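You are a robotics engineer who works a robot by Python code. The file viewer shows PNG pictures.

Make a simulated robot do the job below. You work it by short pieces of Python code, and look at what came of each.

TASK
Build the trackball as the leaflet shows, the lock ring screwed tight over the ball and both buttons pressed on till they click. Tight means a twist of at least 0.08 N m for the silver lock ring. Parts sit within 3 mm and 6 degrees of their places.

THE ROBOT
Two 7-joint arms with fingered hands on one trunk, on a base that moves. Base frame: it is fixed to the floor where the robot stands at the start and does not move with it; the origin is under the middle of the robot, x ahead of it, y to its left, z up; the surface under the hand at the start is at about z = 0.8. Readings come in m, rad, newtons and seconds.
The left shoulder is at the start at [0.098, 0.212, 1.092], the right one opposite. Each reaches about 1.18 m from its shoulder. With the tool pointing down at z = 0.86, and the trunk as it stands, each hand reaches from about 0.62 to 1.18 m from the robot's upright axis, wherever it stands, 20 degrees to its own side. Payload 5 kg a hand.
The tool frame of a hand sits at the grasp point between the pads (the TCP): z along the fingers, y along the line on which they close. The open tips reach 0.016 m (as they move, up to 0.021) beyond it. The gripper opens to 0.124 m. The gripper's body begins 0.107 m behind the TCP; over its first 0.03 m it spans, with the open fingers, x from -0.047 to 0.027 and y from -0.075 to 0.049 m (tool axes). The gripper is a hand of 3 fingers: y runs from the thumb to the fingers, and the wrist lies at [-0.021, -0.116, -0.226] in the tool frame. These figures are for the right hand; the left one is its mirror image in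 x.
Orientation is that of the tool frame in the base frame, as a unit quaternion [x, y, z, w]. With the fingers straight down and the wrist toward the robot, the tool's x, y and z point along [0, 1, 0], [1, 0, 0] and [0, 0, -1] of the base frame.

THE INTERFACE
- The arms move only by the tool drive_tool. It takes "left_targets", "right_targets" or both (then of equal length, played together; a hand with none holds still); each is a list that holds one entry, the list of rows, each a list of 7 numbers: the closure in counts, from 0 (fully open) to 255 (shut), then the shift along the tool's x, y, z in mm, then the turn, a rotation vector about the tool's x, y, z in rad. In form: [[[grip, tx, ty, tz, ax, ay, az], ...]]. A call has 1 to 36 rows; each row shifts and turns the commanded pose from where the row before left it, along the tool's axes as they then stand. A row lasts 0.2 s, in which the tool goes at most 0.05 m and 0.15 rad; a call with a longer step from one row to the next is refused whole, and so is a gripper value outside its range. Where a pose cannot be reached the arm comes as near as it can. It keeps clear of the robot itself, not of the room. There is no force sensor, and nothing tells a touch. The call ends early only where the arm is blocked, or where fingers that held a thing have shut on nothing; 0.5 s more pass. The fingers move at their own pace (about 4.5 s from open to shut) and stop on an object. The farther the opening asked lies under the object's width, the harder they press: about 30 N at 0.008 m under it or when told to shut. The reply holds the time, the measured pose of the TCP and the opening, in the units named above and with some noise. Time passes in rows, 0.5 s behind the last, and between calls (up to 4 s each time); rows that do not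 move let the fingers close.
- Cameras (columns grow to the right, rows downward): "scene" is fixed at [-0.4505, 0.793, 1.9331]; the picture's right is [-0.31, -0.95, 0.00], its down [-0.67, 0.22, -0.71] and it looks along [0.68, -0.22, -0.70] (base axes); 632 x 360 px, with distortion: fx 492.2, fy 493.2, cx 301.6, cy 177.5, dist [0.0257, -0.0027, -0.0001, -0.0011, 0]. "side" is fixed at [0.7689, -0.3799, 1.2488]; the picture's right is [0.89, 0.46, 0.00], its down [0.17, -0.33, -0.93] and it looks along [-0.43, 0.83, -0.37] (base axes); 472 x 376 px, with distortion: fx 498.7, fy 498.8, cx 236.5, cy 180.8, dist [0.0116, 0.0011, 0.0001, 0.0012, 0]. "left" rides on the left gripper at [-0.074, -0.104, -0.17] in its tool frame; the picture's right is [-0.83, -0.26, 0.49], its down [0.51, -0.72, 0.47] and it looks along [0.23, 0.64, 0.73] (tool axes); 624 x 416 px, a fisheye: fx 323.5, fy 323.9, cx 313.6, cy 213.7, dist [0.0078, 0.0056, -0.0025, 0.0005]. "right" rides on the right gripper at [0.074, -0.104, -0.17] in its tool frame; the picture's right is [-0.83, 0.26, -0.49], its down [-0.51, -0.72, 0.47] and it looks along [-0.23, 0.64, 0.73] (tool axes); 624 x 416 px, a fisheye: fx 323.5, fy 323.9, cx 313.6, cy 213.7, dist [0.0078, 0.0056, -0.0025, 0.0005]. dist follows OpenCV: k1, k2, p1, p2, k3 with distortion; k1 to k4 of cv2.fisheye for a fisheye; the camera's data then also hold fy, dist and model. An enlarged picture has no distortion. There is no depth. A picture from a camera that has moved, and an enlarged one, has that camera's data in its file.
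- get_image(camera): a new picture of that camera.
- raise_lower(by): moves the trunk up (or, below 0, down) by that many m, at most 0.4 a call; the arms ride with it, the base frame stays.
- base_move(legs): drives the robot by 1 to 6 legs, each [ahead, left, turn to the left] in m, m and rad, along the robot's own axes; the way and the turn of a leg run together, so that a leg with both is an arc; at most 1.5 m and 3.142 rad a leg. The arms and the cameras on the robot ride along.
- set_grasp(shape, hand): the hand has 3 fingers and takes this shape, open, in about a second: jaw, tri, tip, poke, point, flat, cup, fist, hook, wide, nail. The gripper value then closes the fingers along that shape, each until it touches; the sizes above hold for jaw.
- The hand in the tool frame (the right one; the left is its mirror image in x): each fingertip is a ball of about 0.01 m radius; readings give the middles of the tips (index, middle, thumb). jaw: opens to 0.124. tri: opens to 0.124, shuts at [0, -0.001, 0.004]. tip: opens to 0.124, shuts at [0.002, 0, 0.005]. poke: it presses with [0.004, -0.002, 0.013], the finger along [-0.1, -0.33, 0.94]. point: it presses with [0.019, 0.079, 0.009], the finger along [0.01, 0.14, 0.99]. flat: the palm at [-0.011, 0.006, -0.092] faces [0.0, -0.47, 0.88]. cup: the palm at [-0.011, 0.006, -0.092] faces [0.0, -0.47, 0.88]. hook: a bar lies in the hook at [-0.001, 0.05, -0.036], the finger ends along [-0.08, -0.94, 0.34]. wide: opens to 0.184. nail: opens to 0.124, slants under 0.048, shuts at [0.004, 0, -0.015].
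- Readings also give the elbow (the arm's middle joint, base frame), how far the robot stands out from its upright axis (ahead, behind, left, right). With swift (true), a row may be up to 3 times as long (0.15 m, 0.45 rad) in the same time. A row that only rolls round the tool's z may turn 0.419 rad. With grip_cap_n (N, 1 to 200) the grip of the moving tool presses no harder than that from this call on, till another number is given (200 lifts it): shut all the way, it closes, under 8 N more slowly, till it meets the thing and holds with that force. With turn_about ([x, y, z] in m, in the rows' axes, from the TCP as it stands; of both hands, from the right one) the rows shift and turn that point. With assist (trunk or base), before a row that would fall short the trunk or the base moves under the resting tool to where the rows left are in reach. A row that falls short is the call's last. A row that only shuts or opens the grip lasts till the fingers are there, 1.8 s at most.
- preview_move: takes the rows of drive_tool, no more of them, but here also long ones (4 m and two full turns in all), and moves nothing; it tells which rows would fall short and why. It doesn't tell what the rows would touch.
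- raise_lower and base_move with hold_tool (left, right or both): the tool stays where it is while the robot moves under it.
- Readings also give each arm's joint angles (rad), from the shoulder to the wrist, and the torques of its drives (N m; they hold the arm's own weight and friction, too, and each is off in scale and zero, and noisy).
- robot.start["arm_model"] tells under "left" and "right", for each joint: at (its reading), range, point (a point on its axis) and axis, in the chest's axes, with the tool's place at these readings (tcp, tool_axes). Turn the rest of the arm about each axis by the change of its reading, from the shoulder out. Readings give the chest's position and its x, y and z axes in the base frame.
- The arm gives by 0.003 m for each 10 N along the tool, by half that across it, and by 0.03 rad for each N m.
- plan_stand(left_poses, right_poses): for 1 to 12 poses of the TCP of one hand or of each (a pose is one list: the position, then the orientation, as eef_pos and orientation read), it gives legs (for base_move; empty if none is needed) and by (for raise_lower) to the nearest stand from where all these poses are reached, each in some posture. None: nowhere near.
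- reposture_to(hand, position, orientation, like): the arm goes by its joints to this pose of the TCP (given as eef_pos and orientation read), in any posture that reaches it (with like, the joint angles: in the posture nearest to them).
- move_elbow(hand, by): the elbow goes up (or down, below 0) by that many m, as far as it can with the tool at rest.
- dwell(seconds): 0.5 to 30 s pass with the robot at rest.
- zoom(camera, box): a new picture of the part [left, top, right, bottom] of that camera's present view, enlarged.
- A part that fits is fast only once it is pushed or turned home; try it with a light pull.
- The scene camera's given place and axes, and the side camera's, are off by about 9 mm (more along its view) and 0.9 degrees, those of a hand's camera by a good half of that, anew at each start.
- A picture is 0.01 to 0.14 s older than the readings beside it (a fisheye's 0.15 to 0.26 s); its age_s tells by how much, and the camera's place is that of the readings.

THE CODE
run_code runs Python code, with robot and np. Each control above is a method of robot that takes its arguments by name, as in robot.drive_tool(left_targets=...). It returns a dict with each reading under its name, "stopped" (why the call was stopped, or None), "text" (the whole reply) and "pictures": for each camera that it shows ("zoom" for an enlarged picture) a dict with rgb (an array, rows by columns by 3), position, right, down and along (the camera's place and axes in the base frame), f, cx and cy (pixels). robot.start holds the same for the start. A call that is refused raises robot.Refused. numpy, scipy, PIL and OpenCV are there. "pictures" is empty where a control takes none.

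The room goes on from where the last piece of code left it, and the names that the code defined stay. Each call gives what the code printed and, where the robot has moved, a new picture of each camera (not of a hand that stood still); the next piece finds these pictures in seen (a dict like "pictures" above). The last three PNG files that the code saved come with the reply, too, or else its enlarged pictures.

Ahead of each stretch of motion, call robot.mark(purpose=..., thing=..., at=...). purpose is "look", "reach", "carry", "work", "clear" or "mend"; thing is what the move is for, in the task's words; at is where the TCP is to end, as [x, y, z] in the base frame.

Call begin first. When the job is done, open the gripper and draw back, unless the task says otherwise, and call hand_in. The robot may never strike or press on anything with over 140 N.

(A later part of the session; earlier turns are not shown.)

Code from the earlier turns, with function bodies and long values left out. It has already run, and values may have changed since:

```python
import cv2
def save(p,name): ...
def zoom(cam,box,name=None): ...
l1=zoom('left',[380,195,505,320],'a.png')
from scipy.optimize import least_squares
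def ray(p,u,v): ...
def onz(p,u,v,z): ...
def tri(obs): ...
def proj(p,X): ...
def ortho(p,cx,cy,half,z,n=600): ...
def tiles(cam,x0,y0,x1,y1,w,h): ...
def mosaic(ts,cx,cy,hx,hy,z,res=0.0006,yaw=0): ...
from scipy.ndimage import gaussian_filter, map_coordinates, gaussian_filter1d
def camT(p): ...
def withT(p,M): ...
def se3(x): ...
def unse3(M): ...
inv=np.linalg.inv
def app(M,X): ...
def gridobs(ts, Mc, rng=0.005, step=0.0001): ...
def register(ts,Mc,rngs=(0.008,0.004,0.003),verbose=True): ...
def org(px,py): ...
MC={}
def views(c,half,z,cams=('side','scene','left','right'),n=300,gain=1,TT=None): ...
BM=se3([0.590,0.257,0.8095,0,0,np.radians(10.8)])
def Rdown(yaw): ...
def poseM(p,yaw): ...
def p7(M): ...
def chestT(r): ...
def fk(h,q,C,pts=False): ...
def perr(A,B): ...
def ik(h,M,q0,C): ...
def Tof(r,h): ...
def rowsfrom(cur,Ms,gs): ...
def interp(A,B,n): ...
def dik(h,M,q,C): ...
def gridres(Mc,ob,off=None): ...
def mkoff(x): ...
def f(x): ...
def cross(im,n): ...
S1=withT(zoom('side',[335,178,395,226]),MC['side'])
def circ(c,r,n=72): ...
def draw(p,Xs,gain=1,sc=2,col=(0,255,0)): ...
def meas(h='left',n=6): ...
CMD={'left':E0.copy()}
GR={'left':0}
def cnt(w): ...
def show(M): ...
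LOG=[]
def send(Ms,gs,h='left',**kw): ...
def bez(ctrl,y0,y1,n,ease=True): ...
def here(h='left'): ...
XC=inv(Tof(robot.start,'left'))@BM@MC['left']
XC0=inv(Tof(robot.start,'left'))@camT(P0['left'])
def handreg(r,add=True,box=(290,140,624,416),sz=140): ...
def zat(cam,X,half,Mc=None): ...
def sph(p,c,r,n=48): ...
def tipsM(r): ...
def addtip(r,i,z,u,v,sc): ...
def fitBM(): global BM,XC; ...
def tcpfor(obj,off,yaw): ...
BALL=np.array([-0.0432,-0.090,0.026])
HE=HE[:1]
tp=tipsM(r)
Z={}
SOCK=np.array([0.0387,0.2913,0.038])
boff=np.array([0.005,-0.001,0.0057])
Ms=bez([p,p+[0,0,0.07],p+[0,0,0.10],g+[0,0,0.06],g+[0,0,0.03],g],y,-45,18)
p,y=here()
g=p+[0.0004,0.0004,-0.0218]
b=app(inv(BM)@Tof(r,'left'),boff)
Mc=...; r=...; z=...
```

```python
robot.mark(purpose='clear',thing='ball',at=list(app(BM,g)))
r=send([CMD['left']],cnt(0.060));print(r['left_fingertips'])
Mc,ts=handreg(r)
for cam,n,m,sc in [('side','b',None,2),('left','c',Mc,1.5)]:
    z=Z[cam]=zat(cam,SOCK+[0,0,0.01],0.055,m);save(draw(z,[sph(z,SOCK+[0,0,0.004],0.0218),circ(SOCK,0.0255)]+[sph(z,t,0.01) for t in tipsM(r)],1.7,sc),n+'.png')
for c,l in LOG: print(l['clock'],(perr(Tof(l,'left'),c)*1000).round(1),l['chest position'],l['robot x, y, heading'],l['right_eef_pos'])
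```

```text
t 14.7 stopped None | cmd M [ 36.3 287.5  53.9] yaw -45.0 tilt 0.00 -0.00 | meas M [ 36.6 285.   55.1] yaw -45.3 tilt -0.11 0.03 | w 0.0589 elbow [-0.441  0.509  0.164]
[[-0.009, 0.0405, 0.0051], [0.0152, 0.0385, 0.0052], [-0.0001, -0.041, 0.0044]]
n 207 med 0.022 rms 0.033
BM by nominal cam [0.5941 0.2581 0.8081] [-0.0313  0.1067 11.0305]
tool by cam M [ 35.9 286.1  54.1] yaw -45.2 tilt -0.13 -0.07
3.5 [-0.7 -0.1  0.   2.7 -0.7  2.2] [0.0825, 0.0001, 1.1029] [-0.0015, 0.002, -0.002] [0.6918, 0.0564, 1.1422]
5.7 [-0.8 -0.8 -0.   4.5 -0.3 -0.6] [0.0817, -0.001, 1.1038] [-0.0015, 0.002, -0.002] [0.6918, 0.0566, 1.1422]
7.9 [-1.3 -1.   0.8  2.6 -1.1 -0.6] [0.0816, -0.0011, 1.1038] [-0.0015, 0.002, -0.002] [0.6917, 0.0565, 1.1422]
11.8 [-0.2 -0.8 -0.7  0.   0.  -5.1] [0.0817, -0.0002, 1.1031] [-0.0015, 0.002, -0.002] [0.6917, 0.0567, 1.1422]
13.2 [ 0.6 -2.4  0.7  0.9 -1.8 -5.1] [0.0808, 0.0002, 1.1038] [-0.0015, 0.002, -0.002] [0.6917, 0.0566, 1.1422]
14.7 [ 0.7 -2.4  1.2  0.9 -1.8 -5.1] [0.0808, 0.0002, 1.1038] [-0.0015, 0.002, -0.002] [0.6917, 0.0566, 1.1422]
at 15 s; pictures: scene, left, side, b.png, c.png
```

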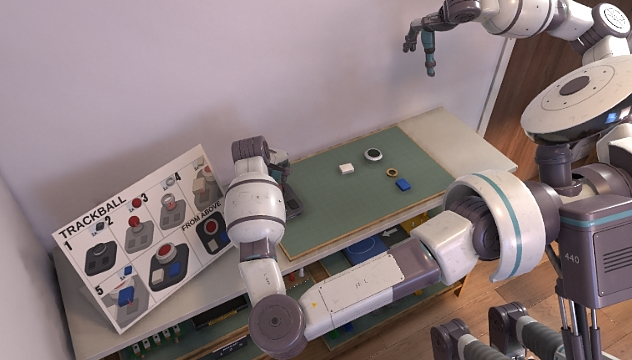

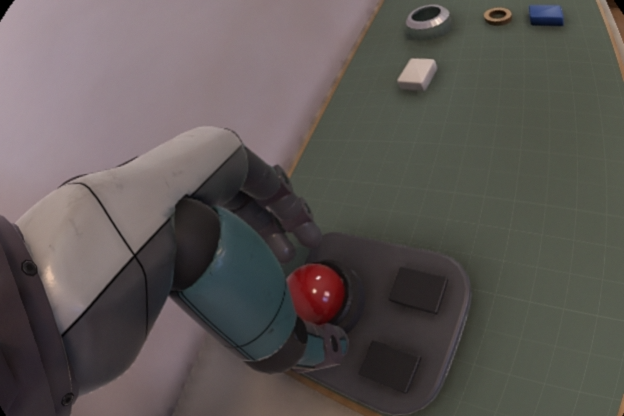

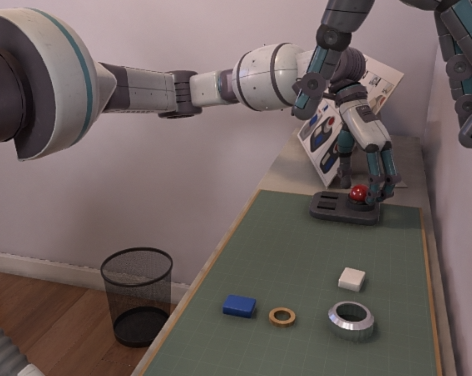

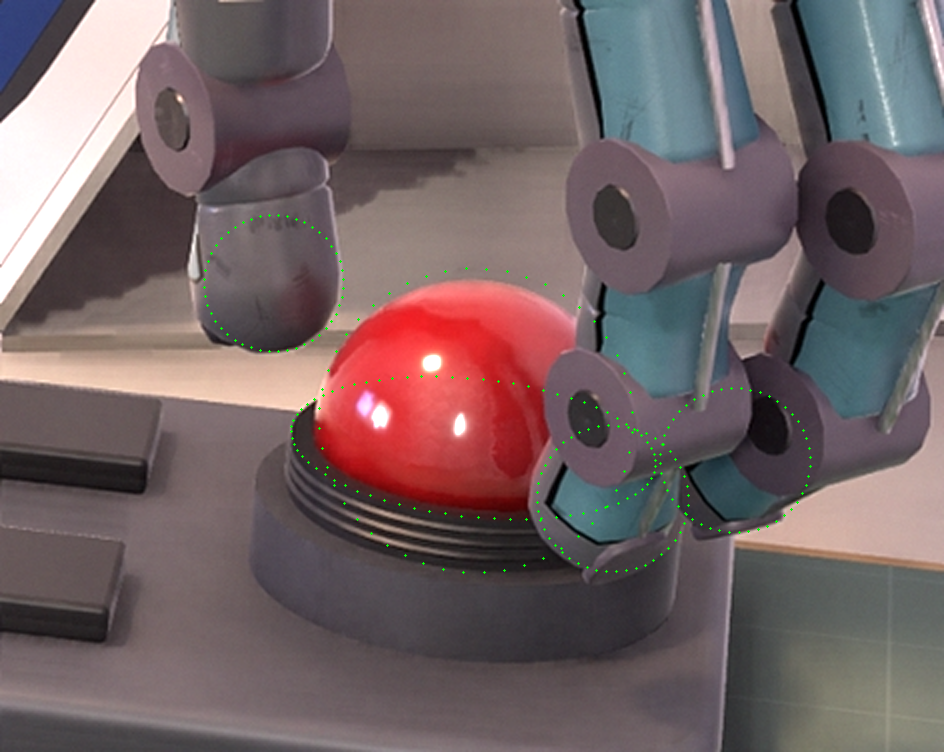

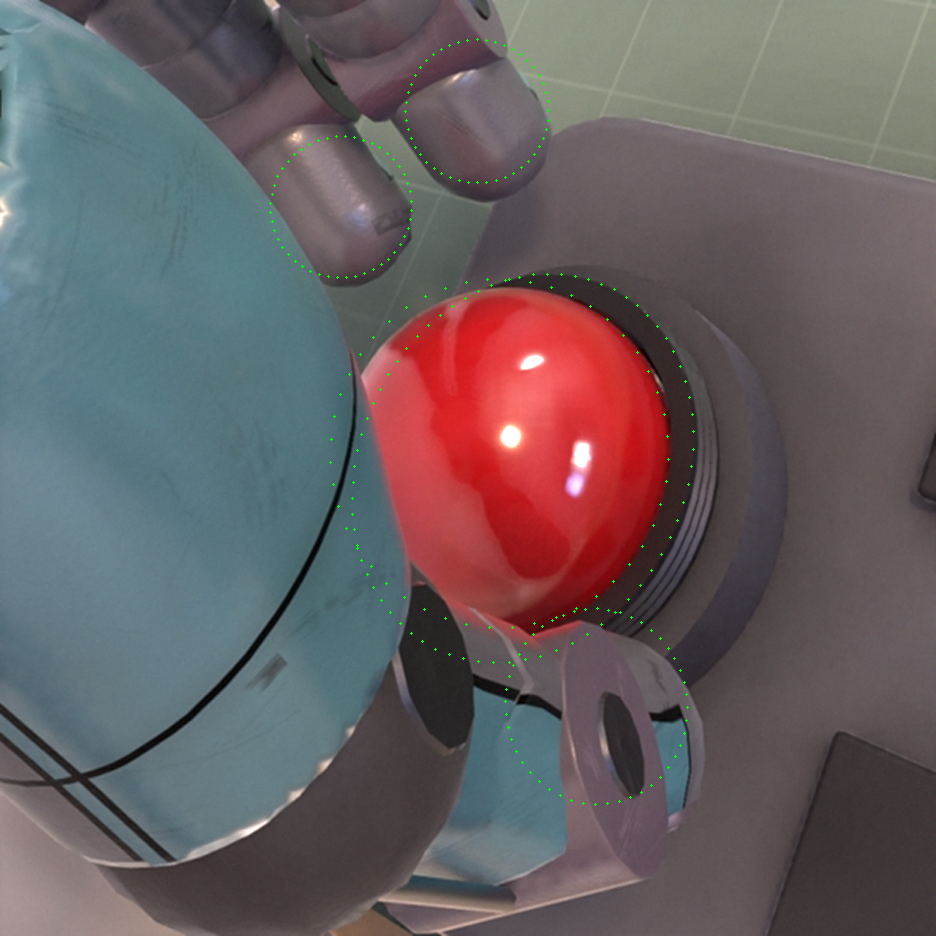

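```python
RING=np.array([0.0487,-0.0784,0.0]);roff=np.array([0.002,0,0.0175])
fitBM_old=(BM.copy(),XC.copy());fitBM();BM,XC=fitBM_old
g=tcpfor(RING,roff,-15);p,y=here()
Ms=[poseM(g,-15)]+[poseM(tcpfor(SOCK,roff,a),a) for a in (80,40,0,-35,-65)]
print(robot.preview_move(left_targets=[rowsfrom(CMD['left'],Ms,[90]*len(Ms))])['text'])
robot.mark(purpose='reach',thing='lock ring',at=list(app(BM,g)))
h=g+[0,0,0.032]
Ms=bez([p,p+[0,0,0.06],p+[0,0,0.08],h+[0,0,0.07],h+[0,0,0.03],h],y,-15,17)
r=send(Ms,cnt(0.078))
r=robot.dwell(seconds=0.5);print(r['clock'],show(Tof(r,'left')),r['left_fingertips'])
Mc,ts=handreg(r)
for cam,n,m,sc in [('side','b',None,2),('left','c',Mc,1.5)]:
    z=Z[cam]=zat(cam,RING+[0,0,0.025],0.065,m);save(draw(z,[circ(RING+[0,0,0.0234],0.025)]+[sph(z,t,0.01) for t in tipsM(r)],1.5,sc),n+'.png')
```

```text
BM [0.5905 0.255  0.8076] 10.432662233999723 cam [ 0.0025 -0.0011 -0.0012] [0.3211 0.0571 0.5101]
  he [ 0.08 -0.11  0.34] [ 0.03 -0.01 -0.05]
  he [ 0.03 -0.4   0.33] [ 0.02  0.04 -0.04]
  he [-0.1   0.52 -0.68] [-0.02 -0.03  0.06]
  tips []
every row is in reach
left fingertips at the last pose, as now bent (base frame): [[0.59, 0.511, 0.863], [0.609, 0.525, 0.863], [0.55, 0.582, 0.864]]
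t 18.6 stopped None | cmd M [ 48.2 -80.3  49.5] yaw -15.0 tilt 0.00 -0.00 | meas M [ 46.6 -81.1  51.5] yaw -15.2 tilt 0.18 0.29 | w 0.0767 elbow [-0.173  0.355  0.457]
19.1 M [ 46.9 -81.3  51. ] yaw -15.2 tilt 0.18 0.29 [[-0.0086, 0.0478, 0.0051], [0.0161, 0.0487, 0.0056], [0.0004, -0.0506, 0.0038]]
n 229 med 0.017 rms 0.038
BM by nominal cam [0.5915 0.258  0.8071] [-0.1501  0.0804 10.9865]
tool by cam M [ 47.  -80.2  49.4] yaw -15.1 tilt 0.09 0.07
at 19 s; pictures: scene, left, side, b.png, c.png
```

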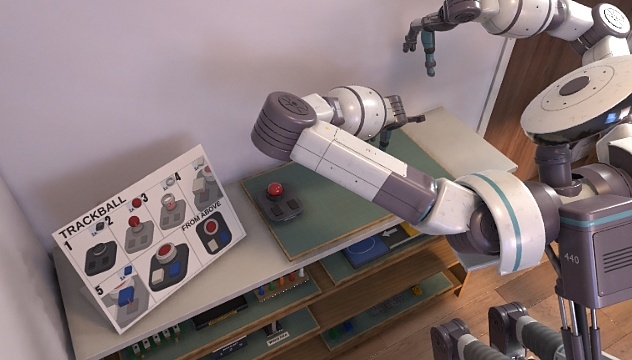

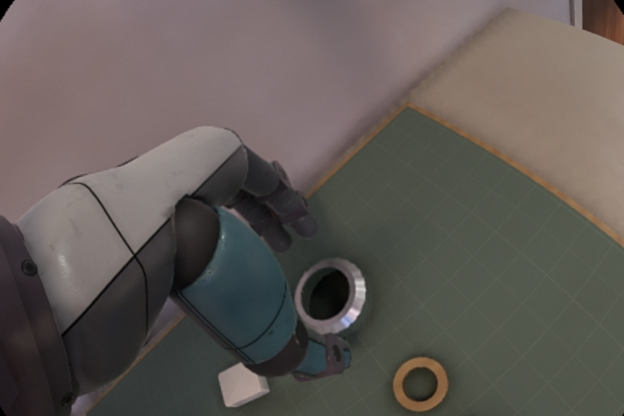

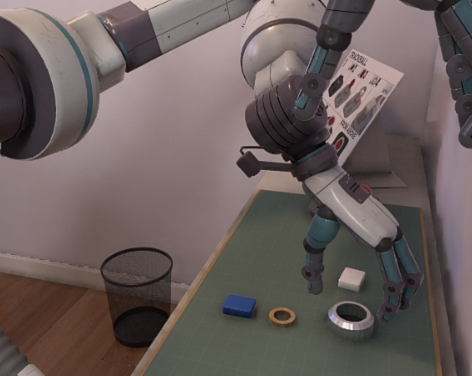

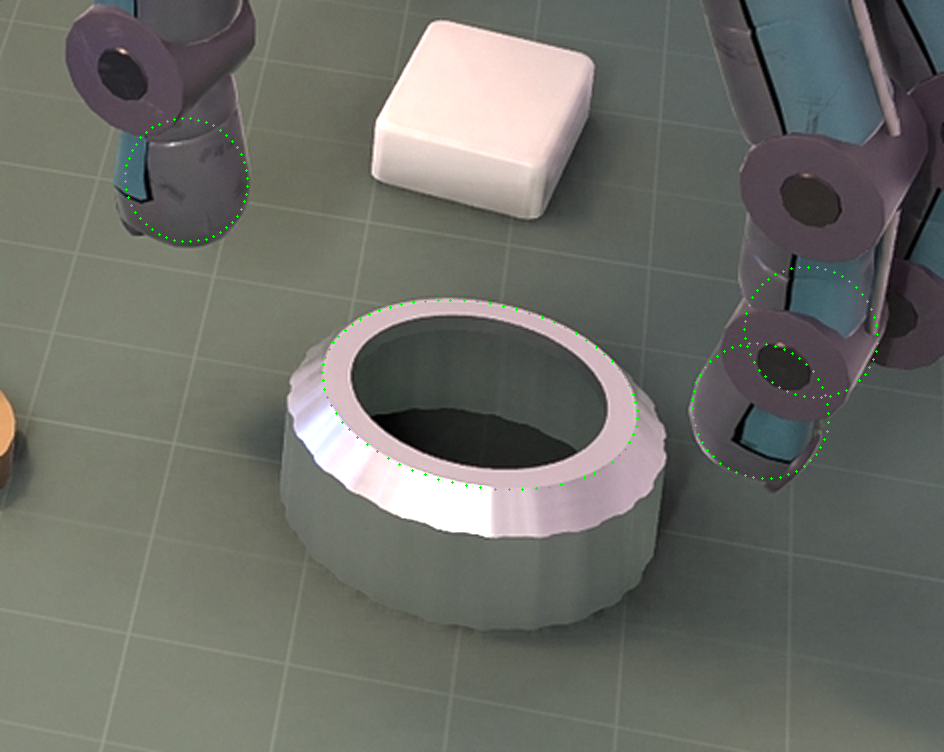

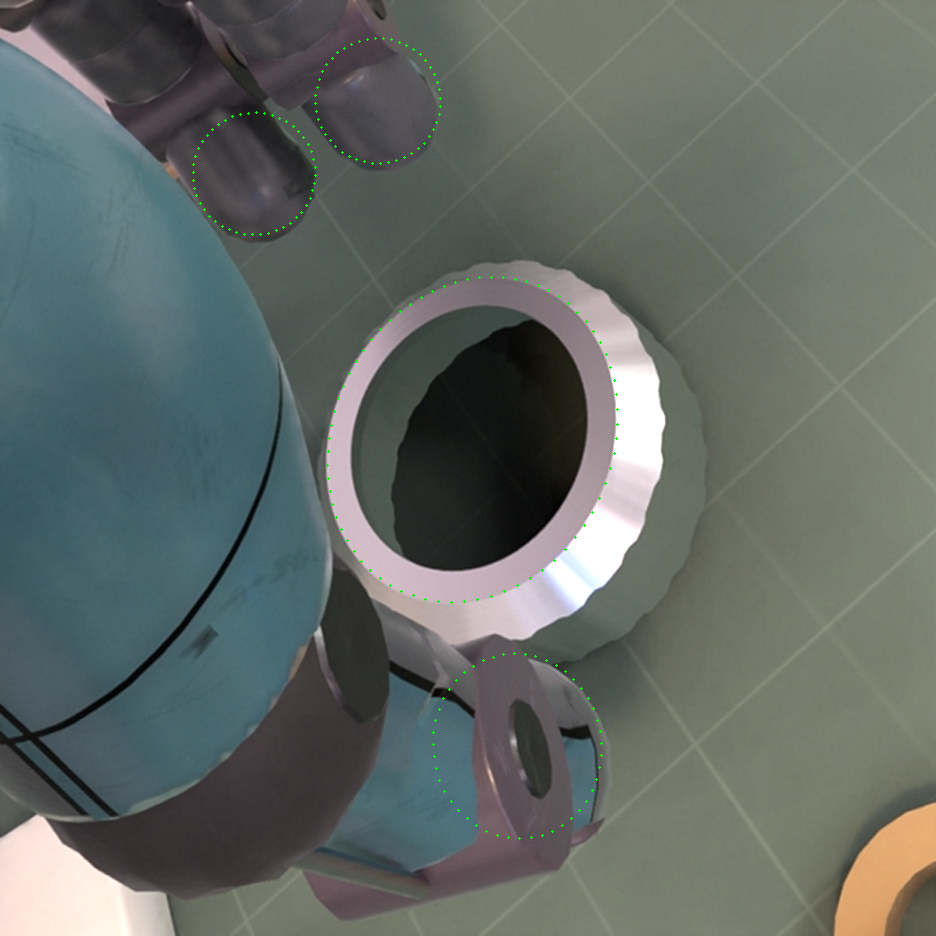

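```python
def toolM(Mc): return Mc@inv(XC)
def edgefit(zs,model,x0,prior=None,rngs=(10,5,3,3),minmag=1.5):
    # model(x,z)-> points(N,3), tangents(N,3)
    x=np.array(x0,float);ims=[gaussian_filter(np.asarray(z['rgb']).astype(np.float32),(0.8,0.8,0)) for z in zs]
    for rg in rngs:
        obs=[]
        for z,im in zip(zs,ims):
            P,Tn=model(x,z);u=proj(z,P);t=proj(z,P+Tn*1e-4)-u;t/=np.linalg.norm(t,axis=1)[:,None];nn=np.stack([-t[:,1],t[:,0]],1)
            ss=np.arange(-rg,rg+.01,0.25);uv=(u[:,None]+nn[:,None]*ss[None,:,None]).astype(np.float32)
            pr=cv2.remap(im,uv[...,0],uv[...,1],cv2.INTER_CUBIC,borderMode=cv2.BORDER_REPLICATE)
            gm=np.linalg.norm(np.gradient(pr,axis=1),axis=2)*4;k=gm.argmax(1);mg=gm.max(1)
            ok=(mg>minmag*2)&(k>0)&(k<len(ss)-1)&(u.min(1)>3)&(u[:,0]<im.shape[1]-3)&(u[:,1]<im.shape[0]-3)
            obs.append((ok,u+nn*ss[k][:,None],nn))
        def f(x_):
            o=[((proj(z,model(x_,z)[0])-q)*nn).sum(1)[ok] for z,(ok,q,nn) in zip(zs,obs)]
            if prior: o.append(prior(x_))
            return np.concatenate(o)
        s=least_squares(f,x,loss='cauchy',f_scale=max(0.5,rg/6),x_scale=0.001);x=s.x
    print('edgefit n',len(s.fun),'med px',np.median(abs(s.fun)).round(2))
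    return x
def ringmodel(x,z):
    M=se3([*x[:5],0]);P=np.vstack([circ([0,0,0.0234],RI),circ([0,0,0.0234],RO)]);Tn=np.stack([-P[:,1],P[:,0],0*P[:,0]],1)/0.02
    return app(M,P),Tn@M[:3,:3].T
def rm2(x,z):
    P=np.vstack([circ([0,0,0],x[3]),circ([0,0,0],x[4])]);return P+x[:3],np.stack([-P[:,1],P[:,0],0*P[:,0]],1)/0.02
x=edgefit([Z['side'],Z['left']],rm2,[0.0487,-0.0784,0.0234,0.0203,0.025]);print(x*1000);RI,RO=x[3:]
p,y=here();gg=p+(g-toolM(Mc)[:3,3])
robot.mark(purpose='reach',thing='lock ring',at=list(app(BM,g)))
Ms=bez([p,gg+[0,0,0.015],gg],y,y,5)
r=send(Ms+[Ms[-1]],[GR['left']]*5+[255],grip_cap_n=10);print(r['left_fingertips'])
Mc,ts=handreg(r)
def lookring(x0,Mc,r,half=0.055):
    c=np.array(x0[:3])+[0,0,0.012]
    zs=[zat('side',c,half),zat('left',c,half,Mc)];x=edgefit(zs,ringmodel,x0);M=se3([*x,0])
    print('ring',(x[:3]*1000).round(2),'tilt',np.degrees(x[3:]).round(2))
    for z,n,sc in zip(zs,'bc',(2,1.5)): save(draw(z,[ringmodel(x,z)[0],app(M,circ([0,0,0],0.03))],1.5,sc),n+'.png')
    return M,zs
RM,zs=lookring([*RING,0,0],Mc,r);RT=inv(toolM(Mc))@RM;print(RT)
```

```text
edgefit n 285 med px 0.22
[ 48.628  -78.1023  23.5176  20.3944  24.9701]
t 22.3 stopped None | cmd M [ 49.3 -80.4  17.6] yaw -15.0 tilt 0.00 -0.00 | meas M [ 48.8 -81.3  17.9] yaw -15.2 tilt 0.18 0.29 | w 0.0519 elbow [-0.16   0.352  0.441]
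[[-0.0088, 0.0357, 0.0049], [0.0153, 0.035, 0.0061], [-0.0002, -0.0382, 0.0038]]
n 161 med 0.014 rms 0.031
BM by nominal cam [0.5915 0.2561 0.8062] [-0.0969  0.0931 11.0481]
tool by cam M [ 48.  -80.3  17.3] yaw -15.1 tilt 0.09 0.07
edgefit n 237 med px 0.23
ring [ 47.27 -77.98   0.22] tilt [-0.27 -0.11]
[[ 0.2598  0.9657  0.0049  0.002 ]
 [ 0.9657 -0.2597 -0.005  -0.0013]
 [-0.0035  0.0061 -1.      0.0171]
 [ 0.      0.      0.      1.    ]]
at 22 s; pictures: scene, left, side, b.png, c.png
```

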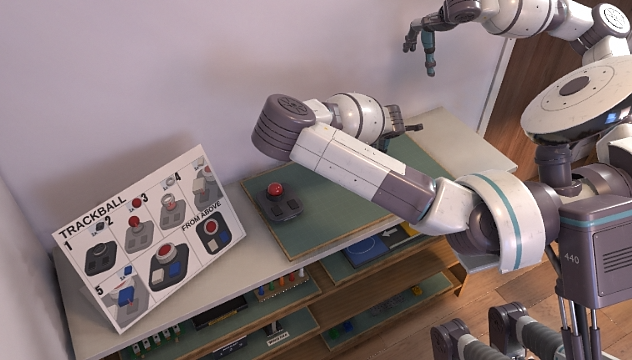

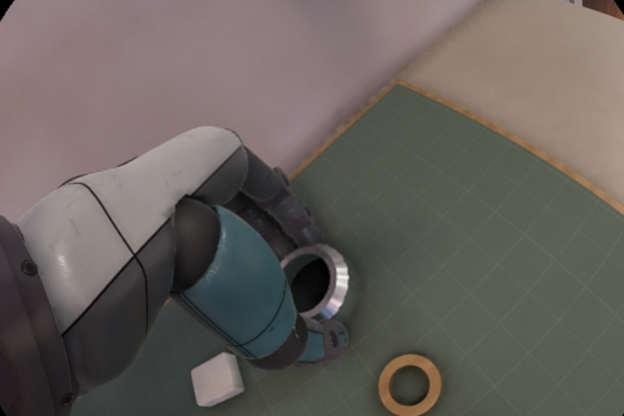

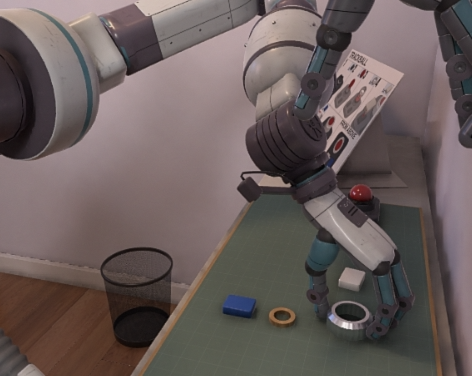

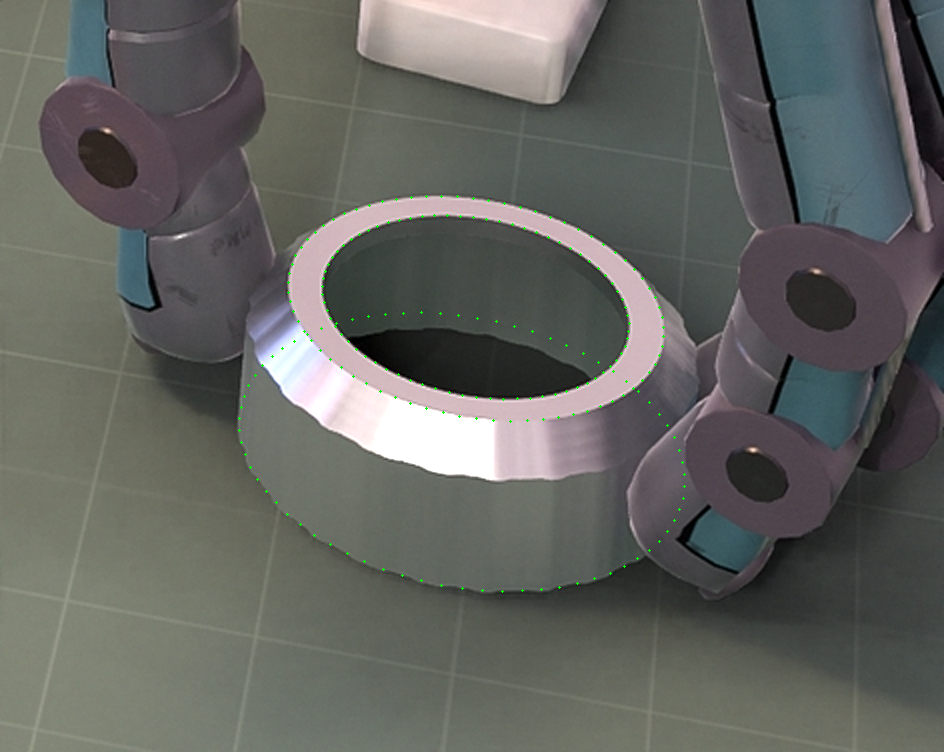

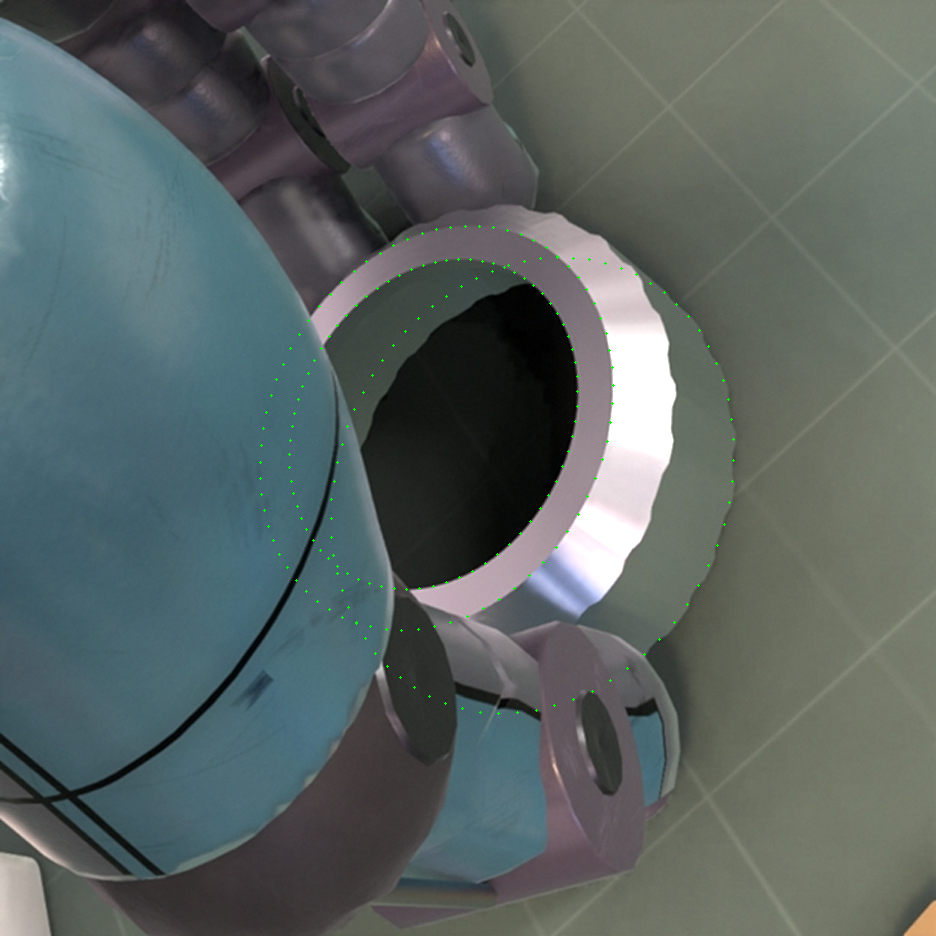

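```python
def sockmodel(x,z):
    P=circ([0,0,0],x[3]);return P+x[:3],np.stack([-P[:,1],P[:,0],0*P[:,0]],1)/0.02
def ballmodel(x,z):
    P=sph(z,x[:3],x[3]);Tn=np.roll(P,-1,0)-np.roll(P,1,0);m=(P[:,2]>x[2]+0.002)
    k=np.argsort(-sph(z,[0.0387,0.2913,0.04],0.02)[:,2])[:22]
    return P[k],Tn[k]/0.005
zs=[zat('side',SOCK,0.05),zat('scene',SOCK,0.05)]
print('ball',edgefit(zs,ballmodel,[0.0387,0.2913,0.040,0.0218])*1000)
print('sock',edgefit([withT(l1,MC['left']),S1],sockmodel,[0.0387,0.2913,0.038,0.0222],rngs=(4,3,2),minmag=0.7)*1000)
roff=RT[:3,3].copy()
g=tcpfor([SOCK[0],SOCK[1],0.051],roff,80);p,y=here()
robot.mark(purpose='carry',thing='lock ring',at=list(app(BM,g-[0,0,0.013])))
Ms=bez([p,p+[0,0,0.06],p+[0,0,0.10],g+[0,0,0.07],g+[0,0,0.06],g+[0,0,0.04],g],y,80,21)
print(np.array([app(inv(BM)@m,roff) for m in Ms])[-8:])
r=send(Ms,255)
r=robot.dwell(seconds=0.5);print(r['text'])
Mc,ts=handreg(r,box=(340,100,624,416))
RM,zs=lookring([*app(toolM(Mc),roff),0,0],Mc,r);RT=inv(toolM(Mc))@RM;print(RT)
```

```text
edgefit n 44 med px 0.22
ball [ 38.2858 291.6547  39.7554  22.005 ]
edgefit n 139 med px 0.23
sock [ 38.7116 291.2808  37.8843  22.3798]
[[0.0406 0.2005 0.1038]
 [0.04   0.226  0.1034]
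 [0.0395 0.2496 0.1015]
 [0.039  0.2706 0.097 ]
 [0.0387 0.2862 0.0869]
 [0.0386 0.291  0.072 ]
 [0.0387 0.2914 0.0595]
 [0.0387 0.2913 0.051 ]]
t 27.0 stopped None | cmd M [ 40.9 292.2  68.1] yaw 80.0 tilt 0.00 -0.00 | meas M [ 41.1 291.9  68.8] yaw 80.0 tilt -0.13 0.09 | w 0.0512 elbow [-0.314  0.484  0.361]
clock: 27.5
left_eef_pos: [0.5776, 0.5512, 0.8804]
left_orientation: [-0.004, 1.0, 0.001, 0.001]
left_width: 0.0512
left_shape: jaw
left_fingertips: [[-0.008, 0.0348, 0.0049], [0.016, 0.0333, 0.0046], [-0.0002, -0.0382, 0.0038]]
left_joint angles: [0.005, 1.775, 0.557, 2.129, 1.164, -1.824, 2.218]
left_joint torques: [24.94, 25.6, 15.8, 1.25, -0.72, -1.12, 0.66]
left_elbow: [0.1937, 0.6755, 1.172]
right_eef_pos: [0.6918, 0.0565, 1.1422]
right_orientation: [0.707, 0.707, 0.0, 0.001]
right_width: 0.1238
right_shape: jaw
right_fingertips: [[0.009, 0.0712, 0.0041], [-0.0164, 0.0714, 0.005], [0.0006, -0.0719, 0.002]]
right_joint angles: [2.525, 0.447, -1.342, 1.873, -1.82, 1.735, -1.768]
right_joint torques: [52.44, -0.12, 18.21, -7.49, -1.54, -0.59, 0.21]
right_elbow: [0.5155, -0.3888, 1.2456]
trunk travel left (down, up): [-0.281, 0.283]
robot x, y, heading: [-0.0015, 0.002, -0.002]
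stands out: [0.787, 0.296, 0.765, 0.465]
chest position: [0.0813, 0.0007, 1.1039]
chest axes: [[0.8103, 0.0, -0.586], [0.0, 1.0, 0.0], [0.586, 0.0, 0.8103]]
n 175 med 0.026 rms 0.049
BM by nominal cam [0.5955 0.2559 0.8078] [-0.1559 -0.0641 11.0535]
tool by cam M [ 39.3 294.2  68.6] yaw 80.0 tilt -0.21 0.19
edgefit n 175 med px 0.26
ring [ 36.6  293.27  51.31] tilt [ 0.81 -0.88]
[[-0.9848  0.1734  0.0098  0.0025]
 [ 0.1733  0.9848 -0.0127 -0.0014]
 [-0.0118 -0.0108 -0.9999  0.0173]
 [ 0.      0.      0.      1.    ]]
at 28 s; pictures: scene, left, side, b.png, c.png
```

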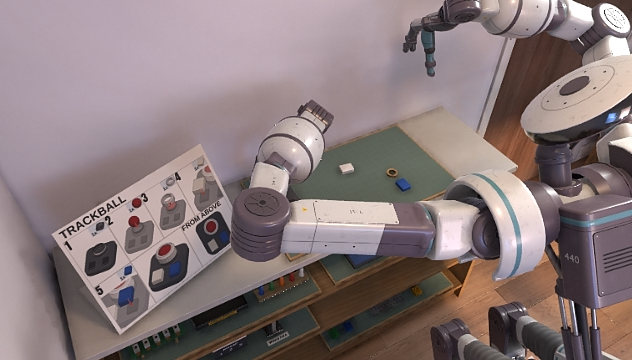

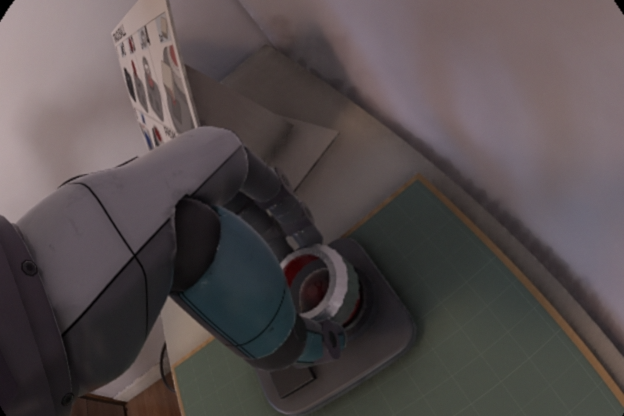

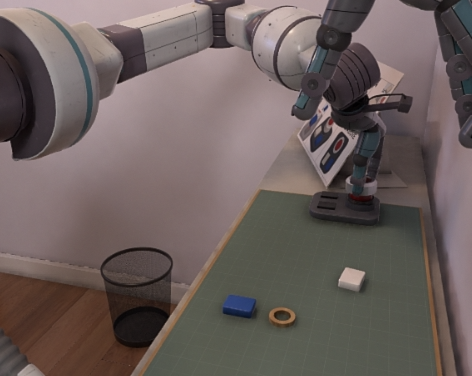

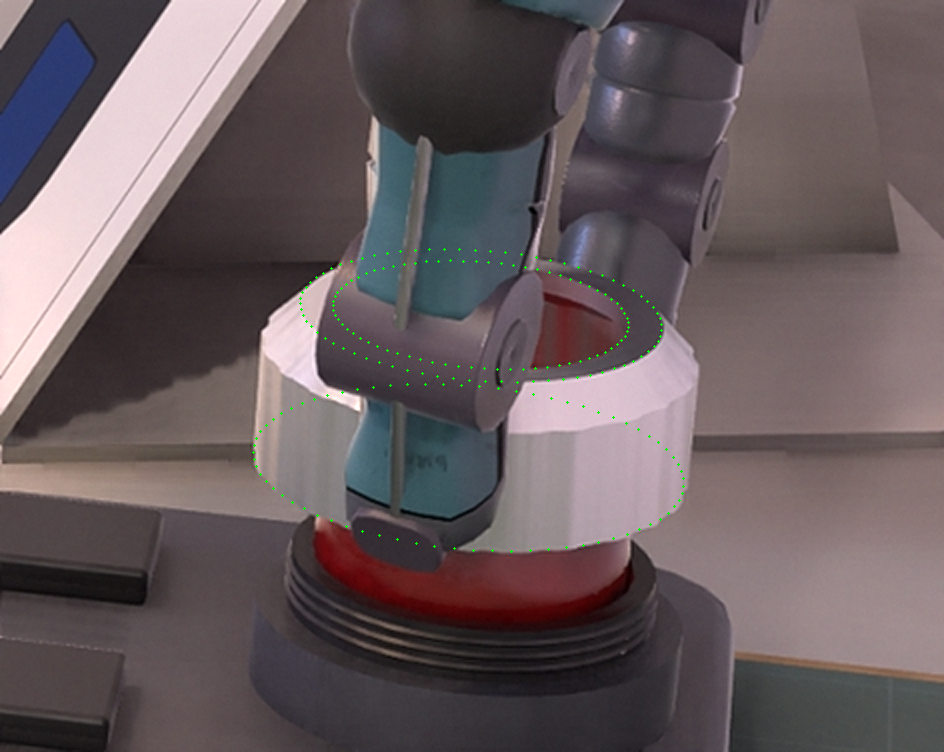

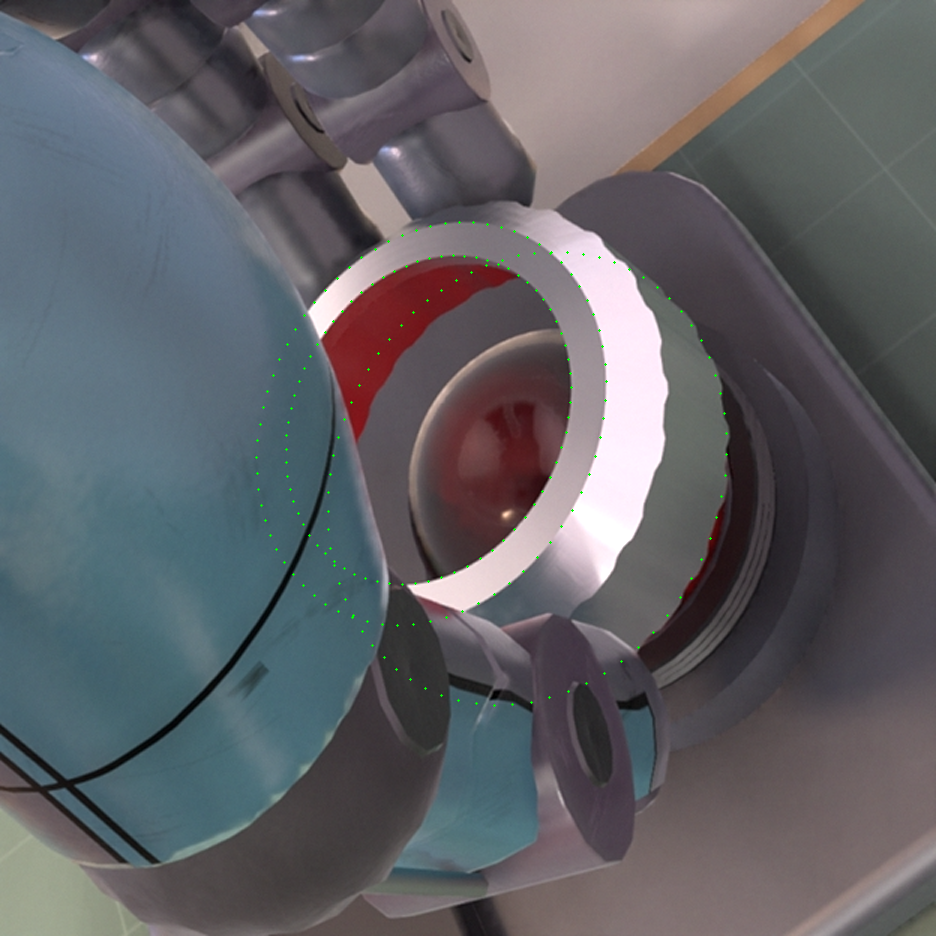

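```python
def fitBM():
    global BM,XC
    def mk(x): return se3([x[0],x[1],0.8118,0,0,x[3]]),XC0@se3(x[4:])
    def f(x):
        B,X=mk(x);o=[x[4:7]/0.004,x[7:]/0.006]
        for E,Mc in HE: o.append(perr(B@Mc@inv(X),E)/np.array([.0005]*3+[.0015]*3))
        return np.concatenate(o)
    s=least_squares(f,np.r_[BM[:3,3],unse3(BM)[5],np.zeros(6)],x_scale=0.001)
    BM,XC=mk(s.x);print('BM',BM[:3,3],np.degrees(s.x[3]),'cam',s.x[4:7],np.degrees(s.x[7:]))
    for E,Mc in HE: e=perr(BM@Mc@inv(XC),E);print('  he',(e[:3]*1000).round(2),np.degrees(e[3:]).round(2))
fitBM()
print(show(CMD['left']),'|',show(Tof(r,'left')),'|',show(BM@toolM(Mc)))
RT=inv(toolM(Mc))@RM;print(RT)
print('tips rel ring',app(inv(RT),r['left_fingertips']),np.linalg.norm(app(inv(RT),r['left_fingertips'])[:,:2],axis=1))
```

```text
BM [0.5924 0.2561 0.8118] 10.537507268592744 cam [-0.0009 -0.0027 -0.0032] [ 0.2965 -0.0006  0.3719]
  he [ 0.53 -0.88  0.64] [ 0.07  0.03 -0.09]
  he [ 0.43 -0.04  0.63] [ 0.07  0.04 -0.08]
  he [-0.26  0.63 -0.38] [ 0.04 -0.02  0.03]
  he [ 0.16  0.19 -1.05] [-0.1  -0.05  0.04]
  he [-0.66 -0.12  0.02] [-0.09 -0.04  0.04]
  he [-0.19  0.22  0.2 ] [0.02 0.05 0.03]
M [ 39.5 293.2  67.7] yaw 80.0 tilt 0.00 -0.00 | M [ 39.5 292.8  68.6] yaw 79.9 tilt -0.13 0.09 | M [ 39.3 293.1  68.8] yaw 80.0 tilt -0.09 0.12
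[[-0.9846  0.1745  0.0115  0.0027]
 [ 0.1744  0.9846 -0.0144 -0.0003]
 [-0.0138 -0.0121 -0.9998  0.0175]
 [ 0.      0.      0.      1.    ]]
tips rel ring [[ 0.0169  0.0328  0.012 ]
 [-0.007   0.0356  0.0126]
 [-0.0035 -0.0377  0.0142]] [0.0369 0.0363 0.0378]
at 28 s; pictures: none, as the robot has not moved
```

```python
def about(c,rv,t=(0,0,0)):
    A=se3([0,0,0,*rv]);A[:3,3]=np.array(c)-A[:3,:3]@np.array(c)+np.array(t);return BM@A@inv(BM)
rv=-0.7*unse3(RM)[3:];c=RM[:3,3];d=np.array([SOCK[0],SOCK[1],0.0355])-c
Ms=[about(c,rv*a,[d[0]*a,d[1]*a,d[2]*b])@CMD['left'] for a,b in [(0.5,0.15),(1,0.4),(1,0.65),(1,0.8),(1,0.9),(1,1)]]
robot.mark(purpose='carry',thing='lock ring',at=list(Ms[-1][:3,3]))
r=send(Ms,255)
r=robot.dwell(seconds=0.5);print(show(Tof(r,'left')),r['left_joint torques'],r['left_fingertips'])
Mc,ts=handreg(r,False,box=(340,100,624,416))
RM,zs=lookring([*(toolM(Mc)@RT)[:3,3],0,0],Mc,r);print((inv(toolM(Mc))@RM)[:3,3])
```

```text
t 29.0 stopped None | cmd M [ 41.8 291.4  51.9] yaw 80.0 tilt 0.62 -0.57 | meas M [ 40.7 289.7  54.4] yaw 80.0 tilt 0.76 -0.33 | w 0.0512 elbow [-0.31   0.481  0.361]
M [ 40.7 289.8  54.1] yaw 79.9 tilt 0.76 -0.33 [25.27, 25.08, 16.94, 2.06, -0.64, -1.06, 0.67] [[-0.008, 0.0348, 0.0049], [0.016, 0.0333, 0.0046], [-0.0002, -0.0382, 0.0038]]
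n 163 med 0.026 rms 0.046
BM by nominal cam [0.5948 0.2555 0.8081] [-0.0707 -0.0733 10.9776]
tool by cam M [ 41.7 290.9  53. ] yaw 79.9 tilt 0.71 -0.31
edgefit n 178 med px 0.27
ring [ 38.68 291.15  35.48] tilt [0.34 0.09]
[ 0.0029 -0.0002  0.0176]
at 30 s; pictures: scene, left, side, b.png, c.png
```

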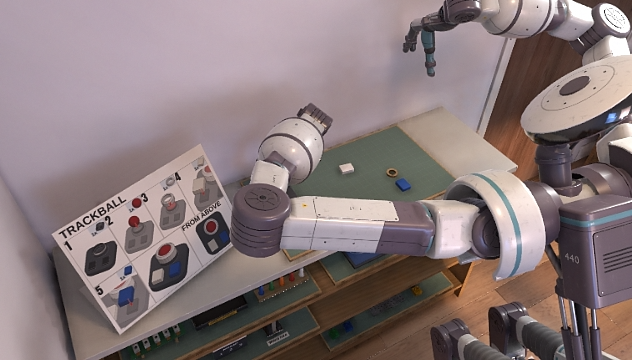

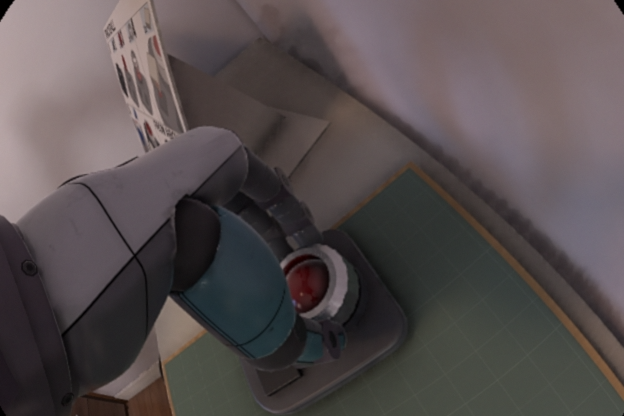

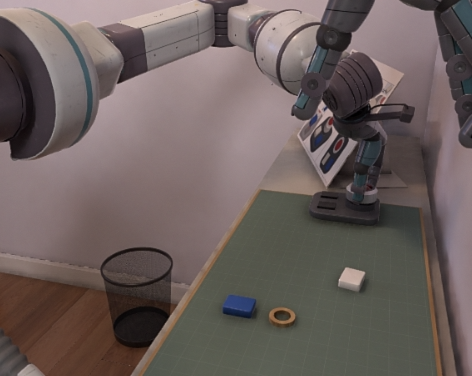

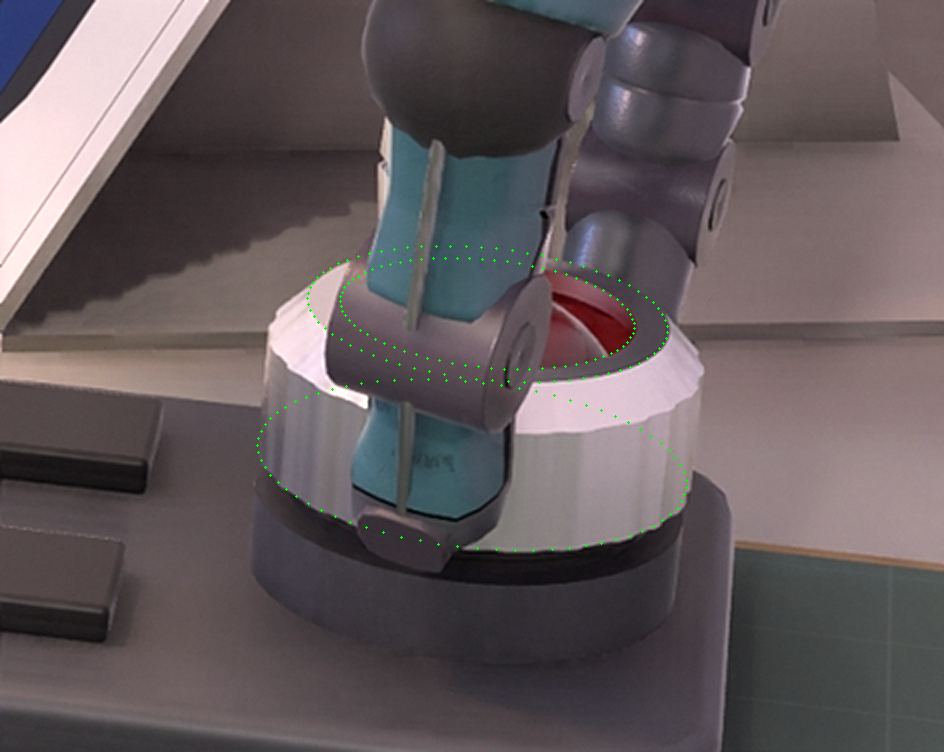

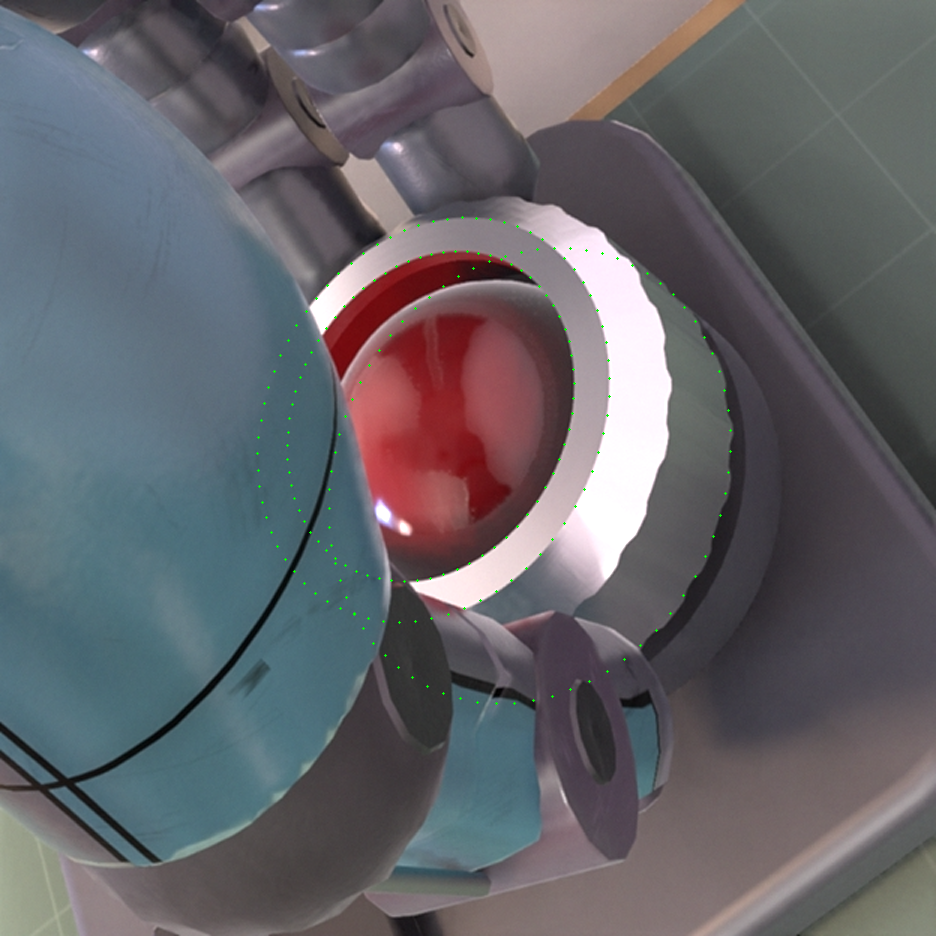

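```python
Ms=[about(c,[0,0,0],[0,0,-0.003*b])@CMD['left'] for b in (0.4,0.8,1)]
robot.mark(purpose='work',thing='lock ring',at=list(Ms[-1][:3,3]))
r=send(Ms,255);print(r['left_joint torques'],r['left_fingertips'])
Mc,ts=handreg(r,False,box=(340,100,624,416))
RM,zs=lookring([*(toolM(Mc)@RT)[:3,3],0,0],Mc,r);print((inv(toolM(Mc))@RM)[:3,3])
```

```text
t 30.2 stopped None | cmd M [ 41.8 291.4  48.9] yaw 80.0 tilt 0.62 -0.57 | meas M [ 41.2 290.6  51. ] yaw 79.9 tilt 0.76 -0.33 | w 0.0514 elbow [-0.31   0.481  0.361]
[23.97, 24.39, 16.37, 1.54, -0.57, -0.96, 0.62] [[-0.008, 0.0348, 0.0049], [0.016, 0.0333, 0.0046], [-0.0002, -0.0382, 0.0038]]
n 164 med 0.026 rms 0.047
BM by nominal cam [0.594  0.2556 0.8081] [-0.1505 -0.0563 10.9591]
tool by cam M [ 41.7 291.   51.5] yaw 79.9 tilt 0.72 -0.35
edgefit n 183 med px 0.29
ring [ 38.66 291.07  34.13] tilt [0.1  0.15]
[ 0.0028 -0.0003  0.0174]
at 30 s; pictures: scene, side, b.png, c.png
```

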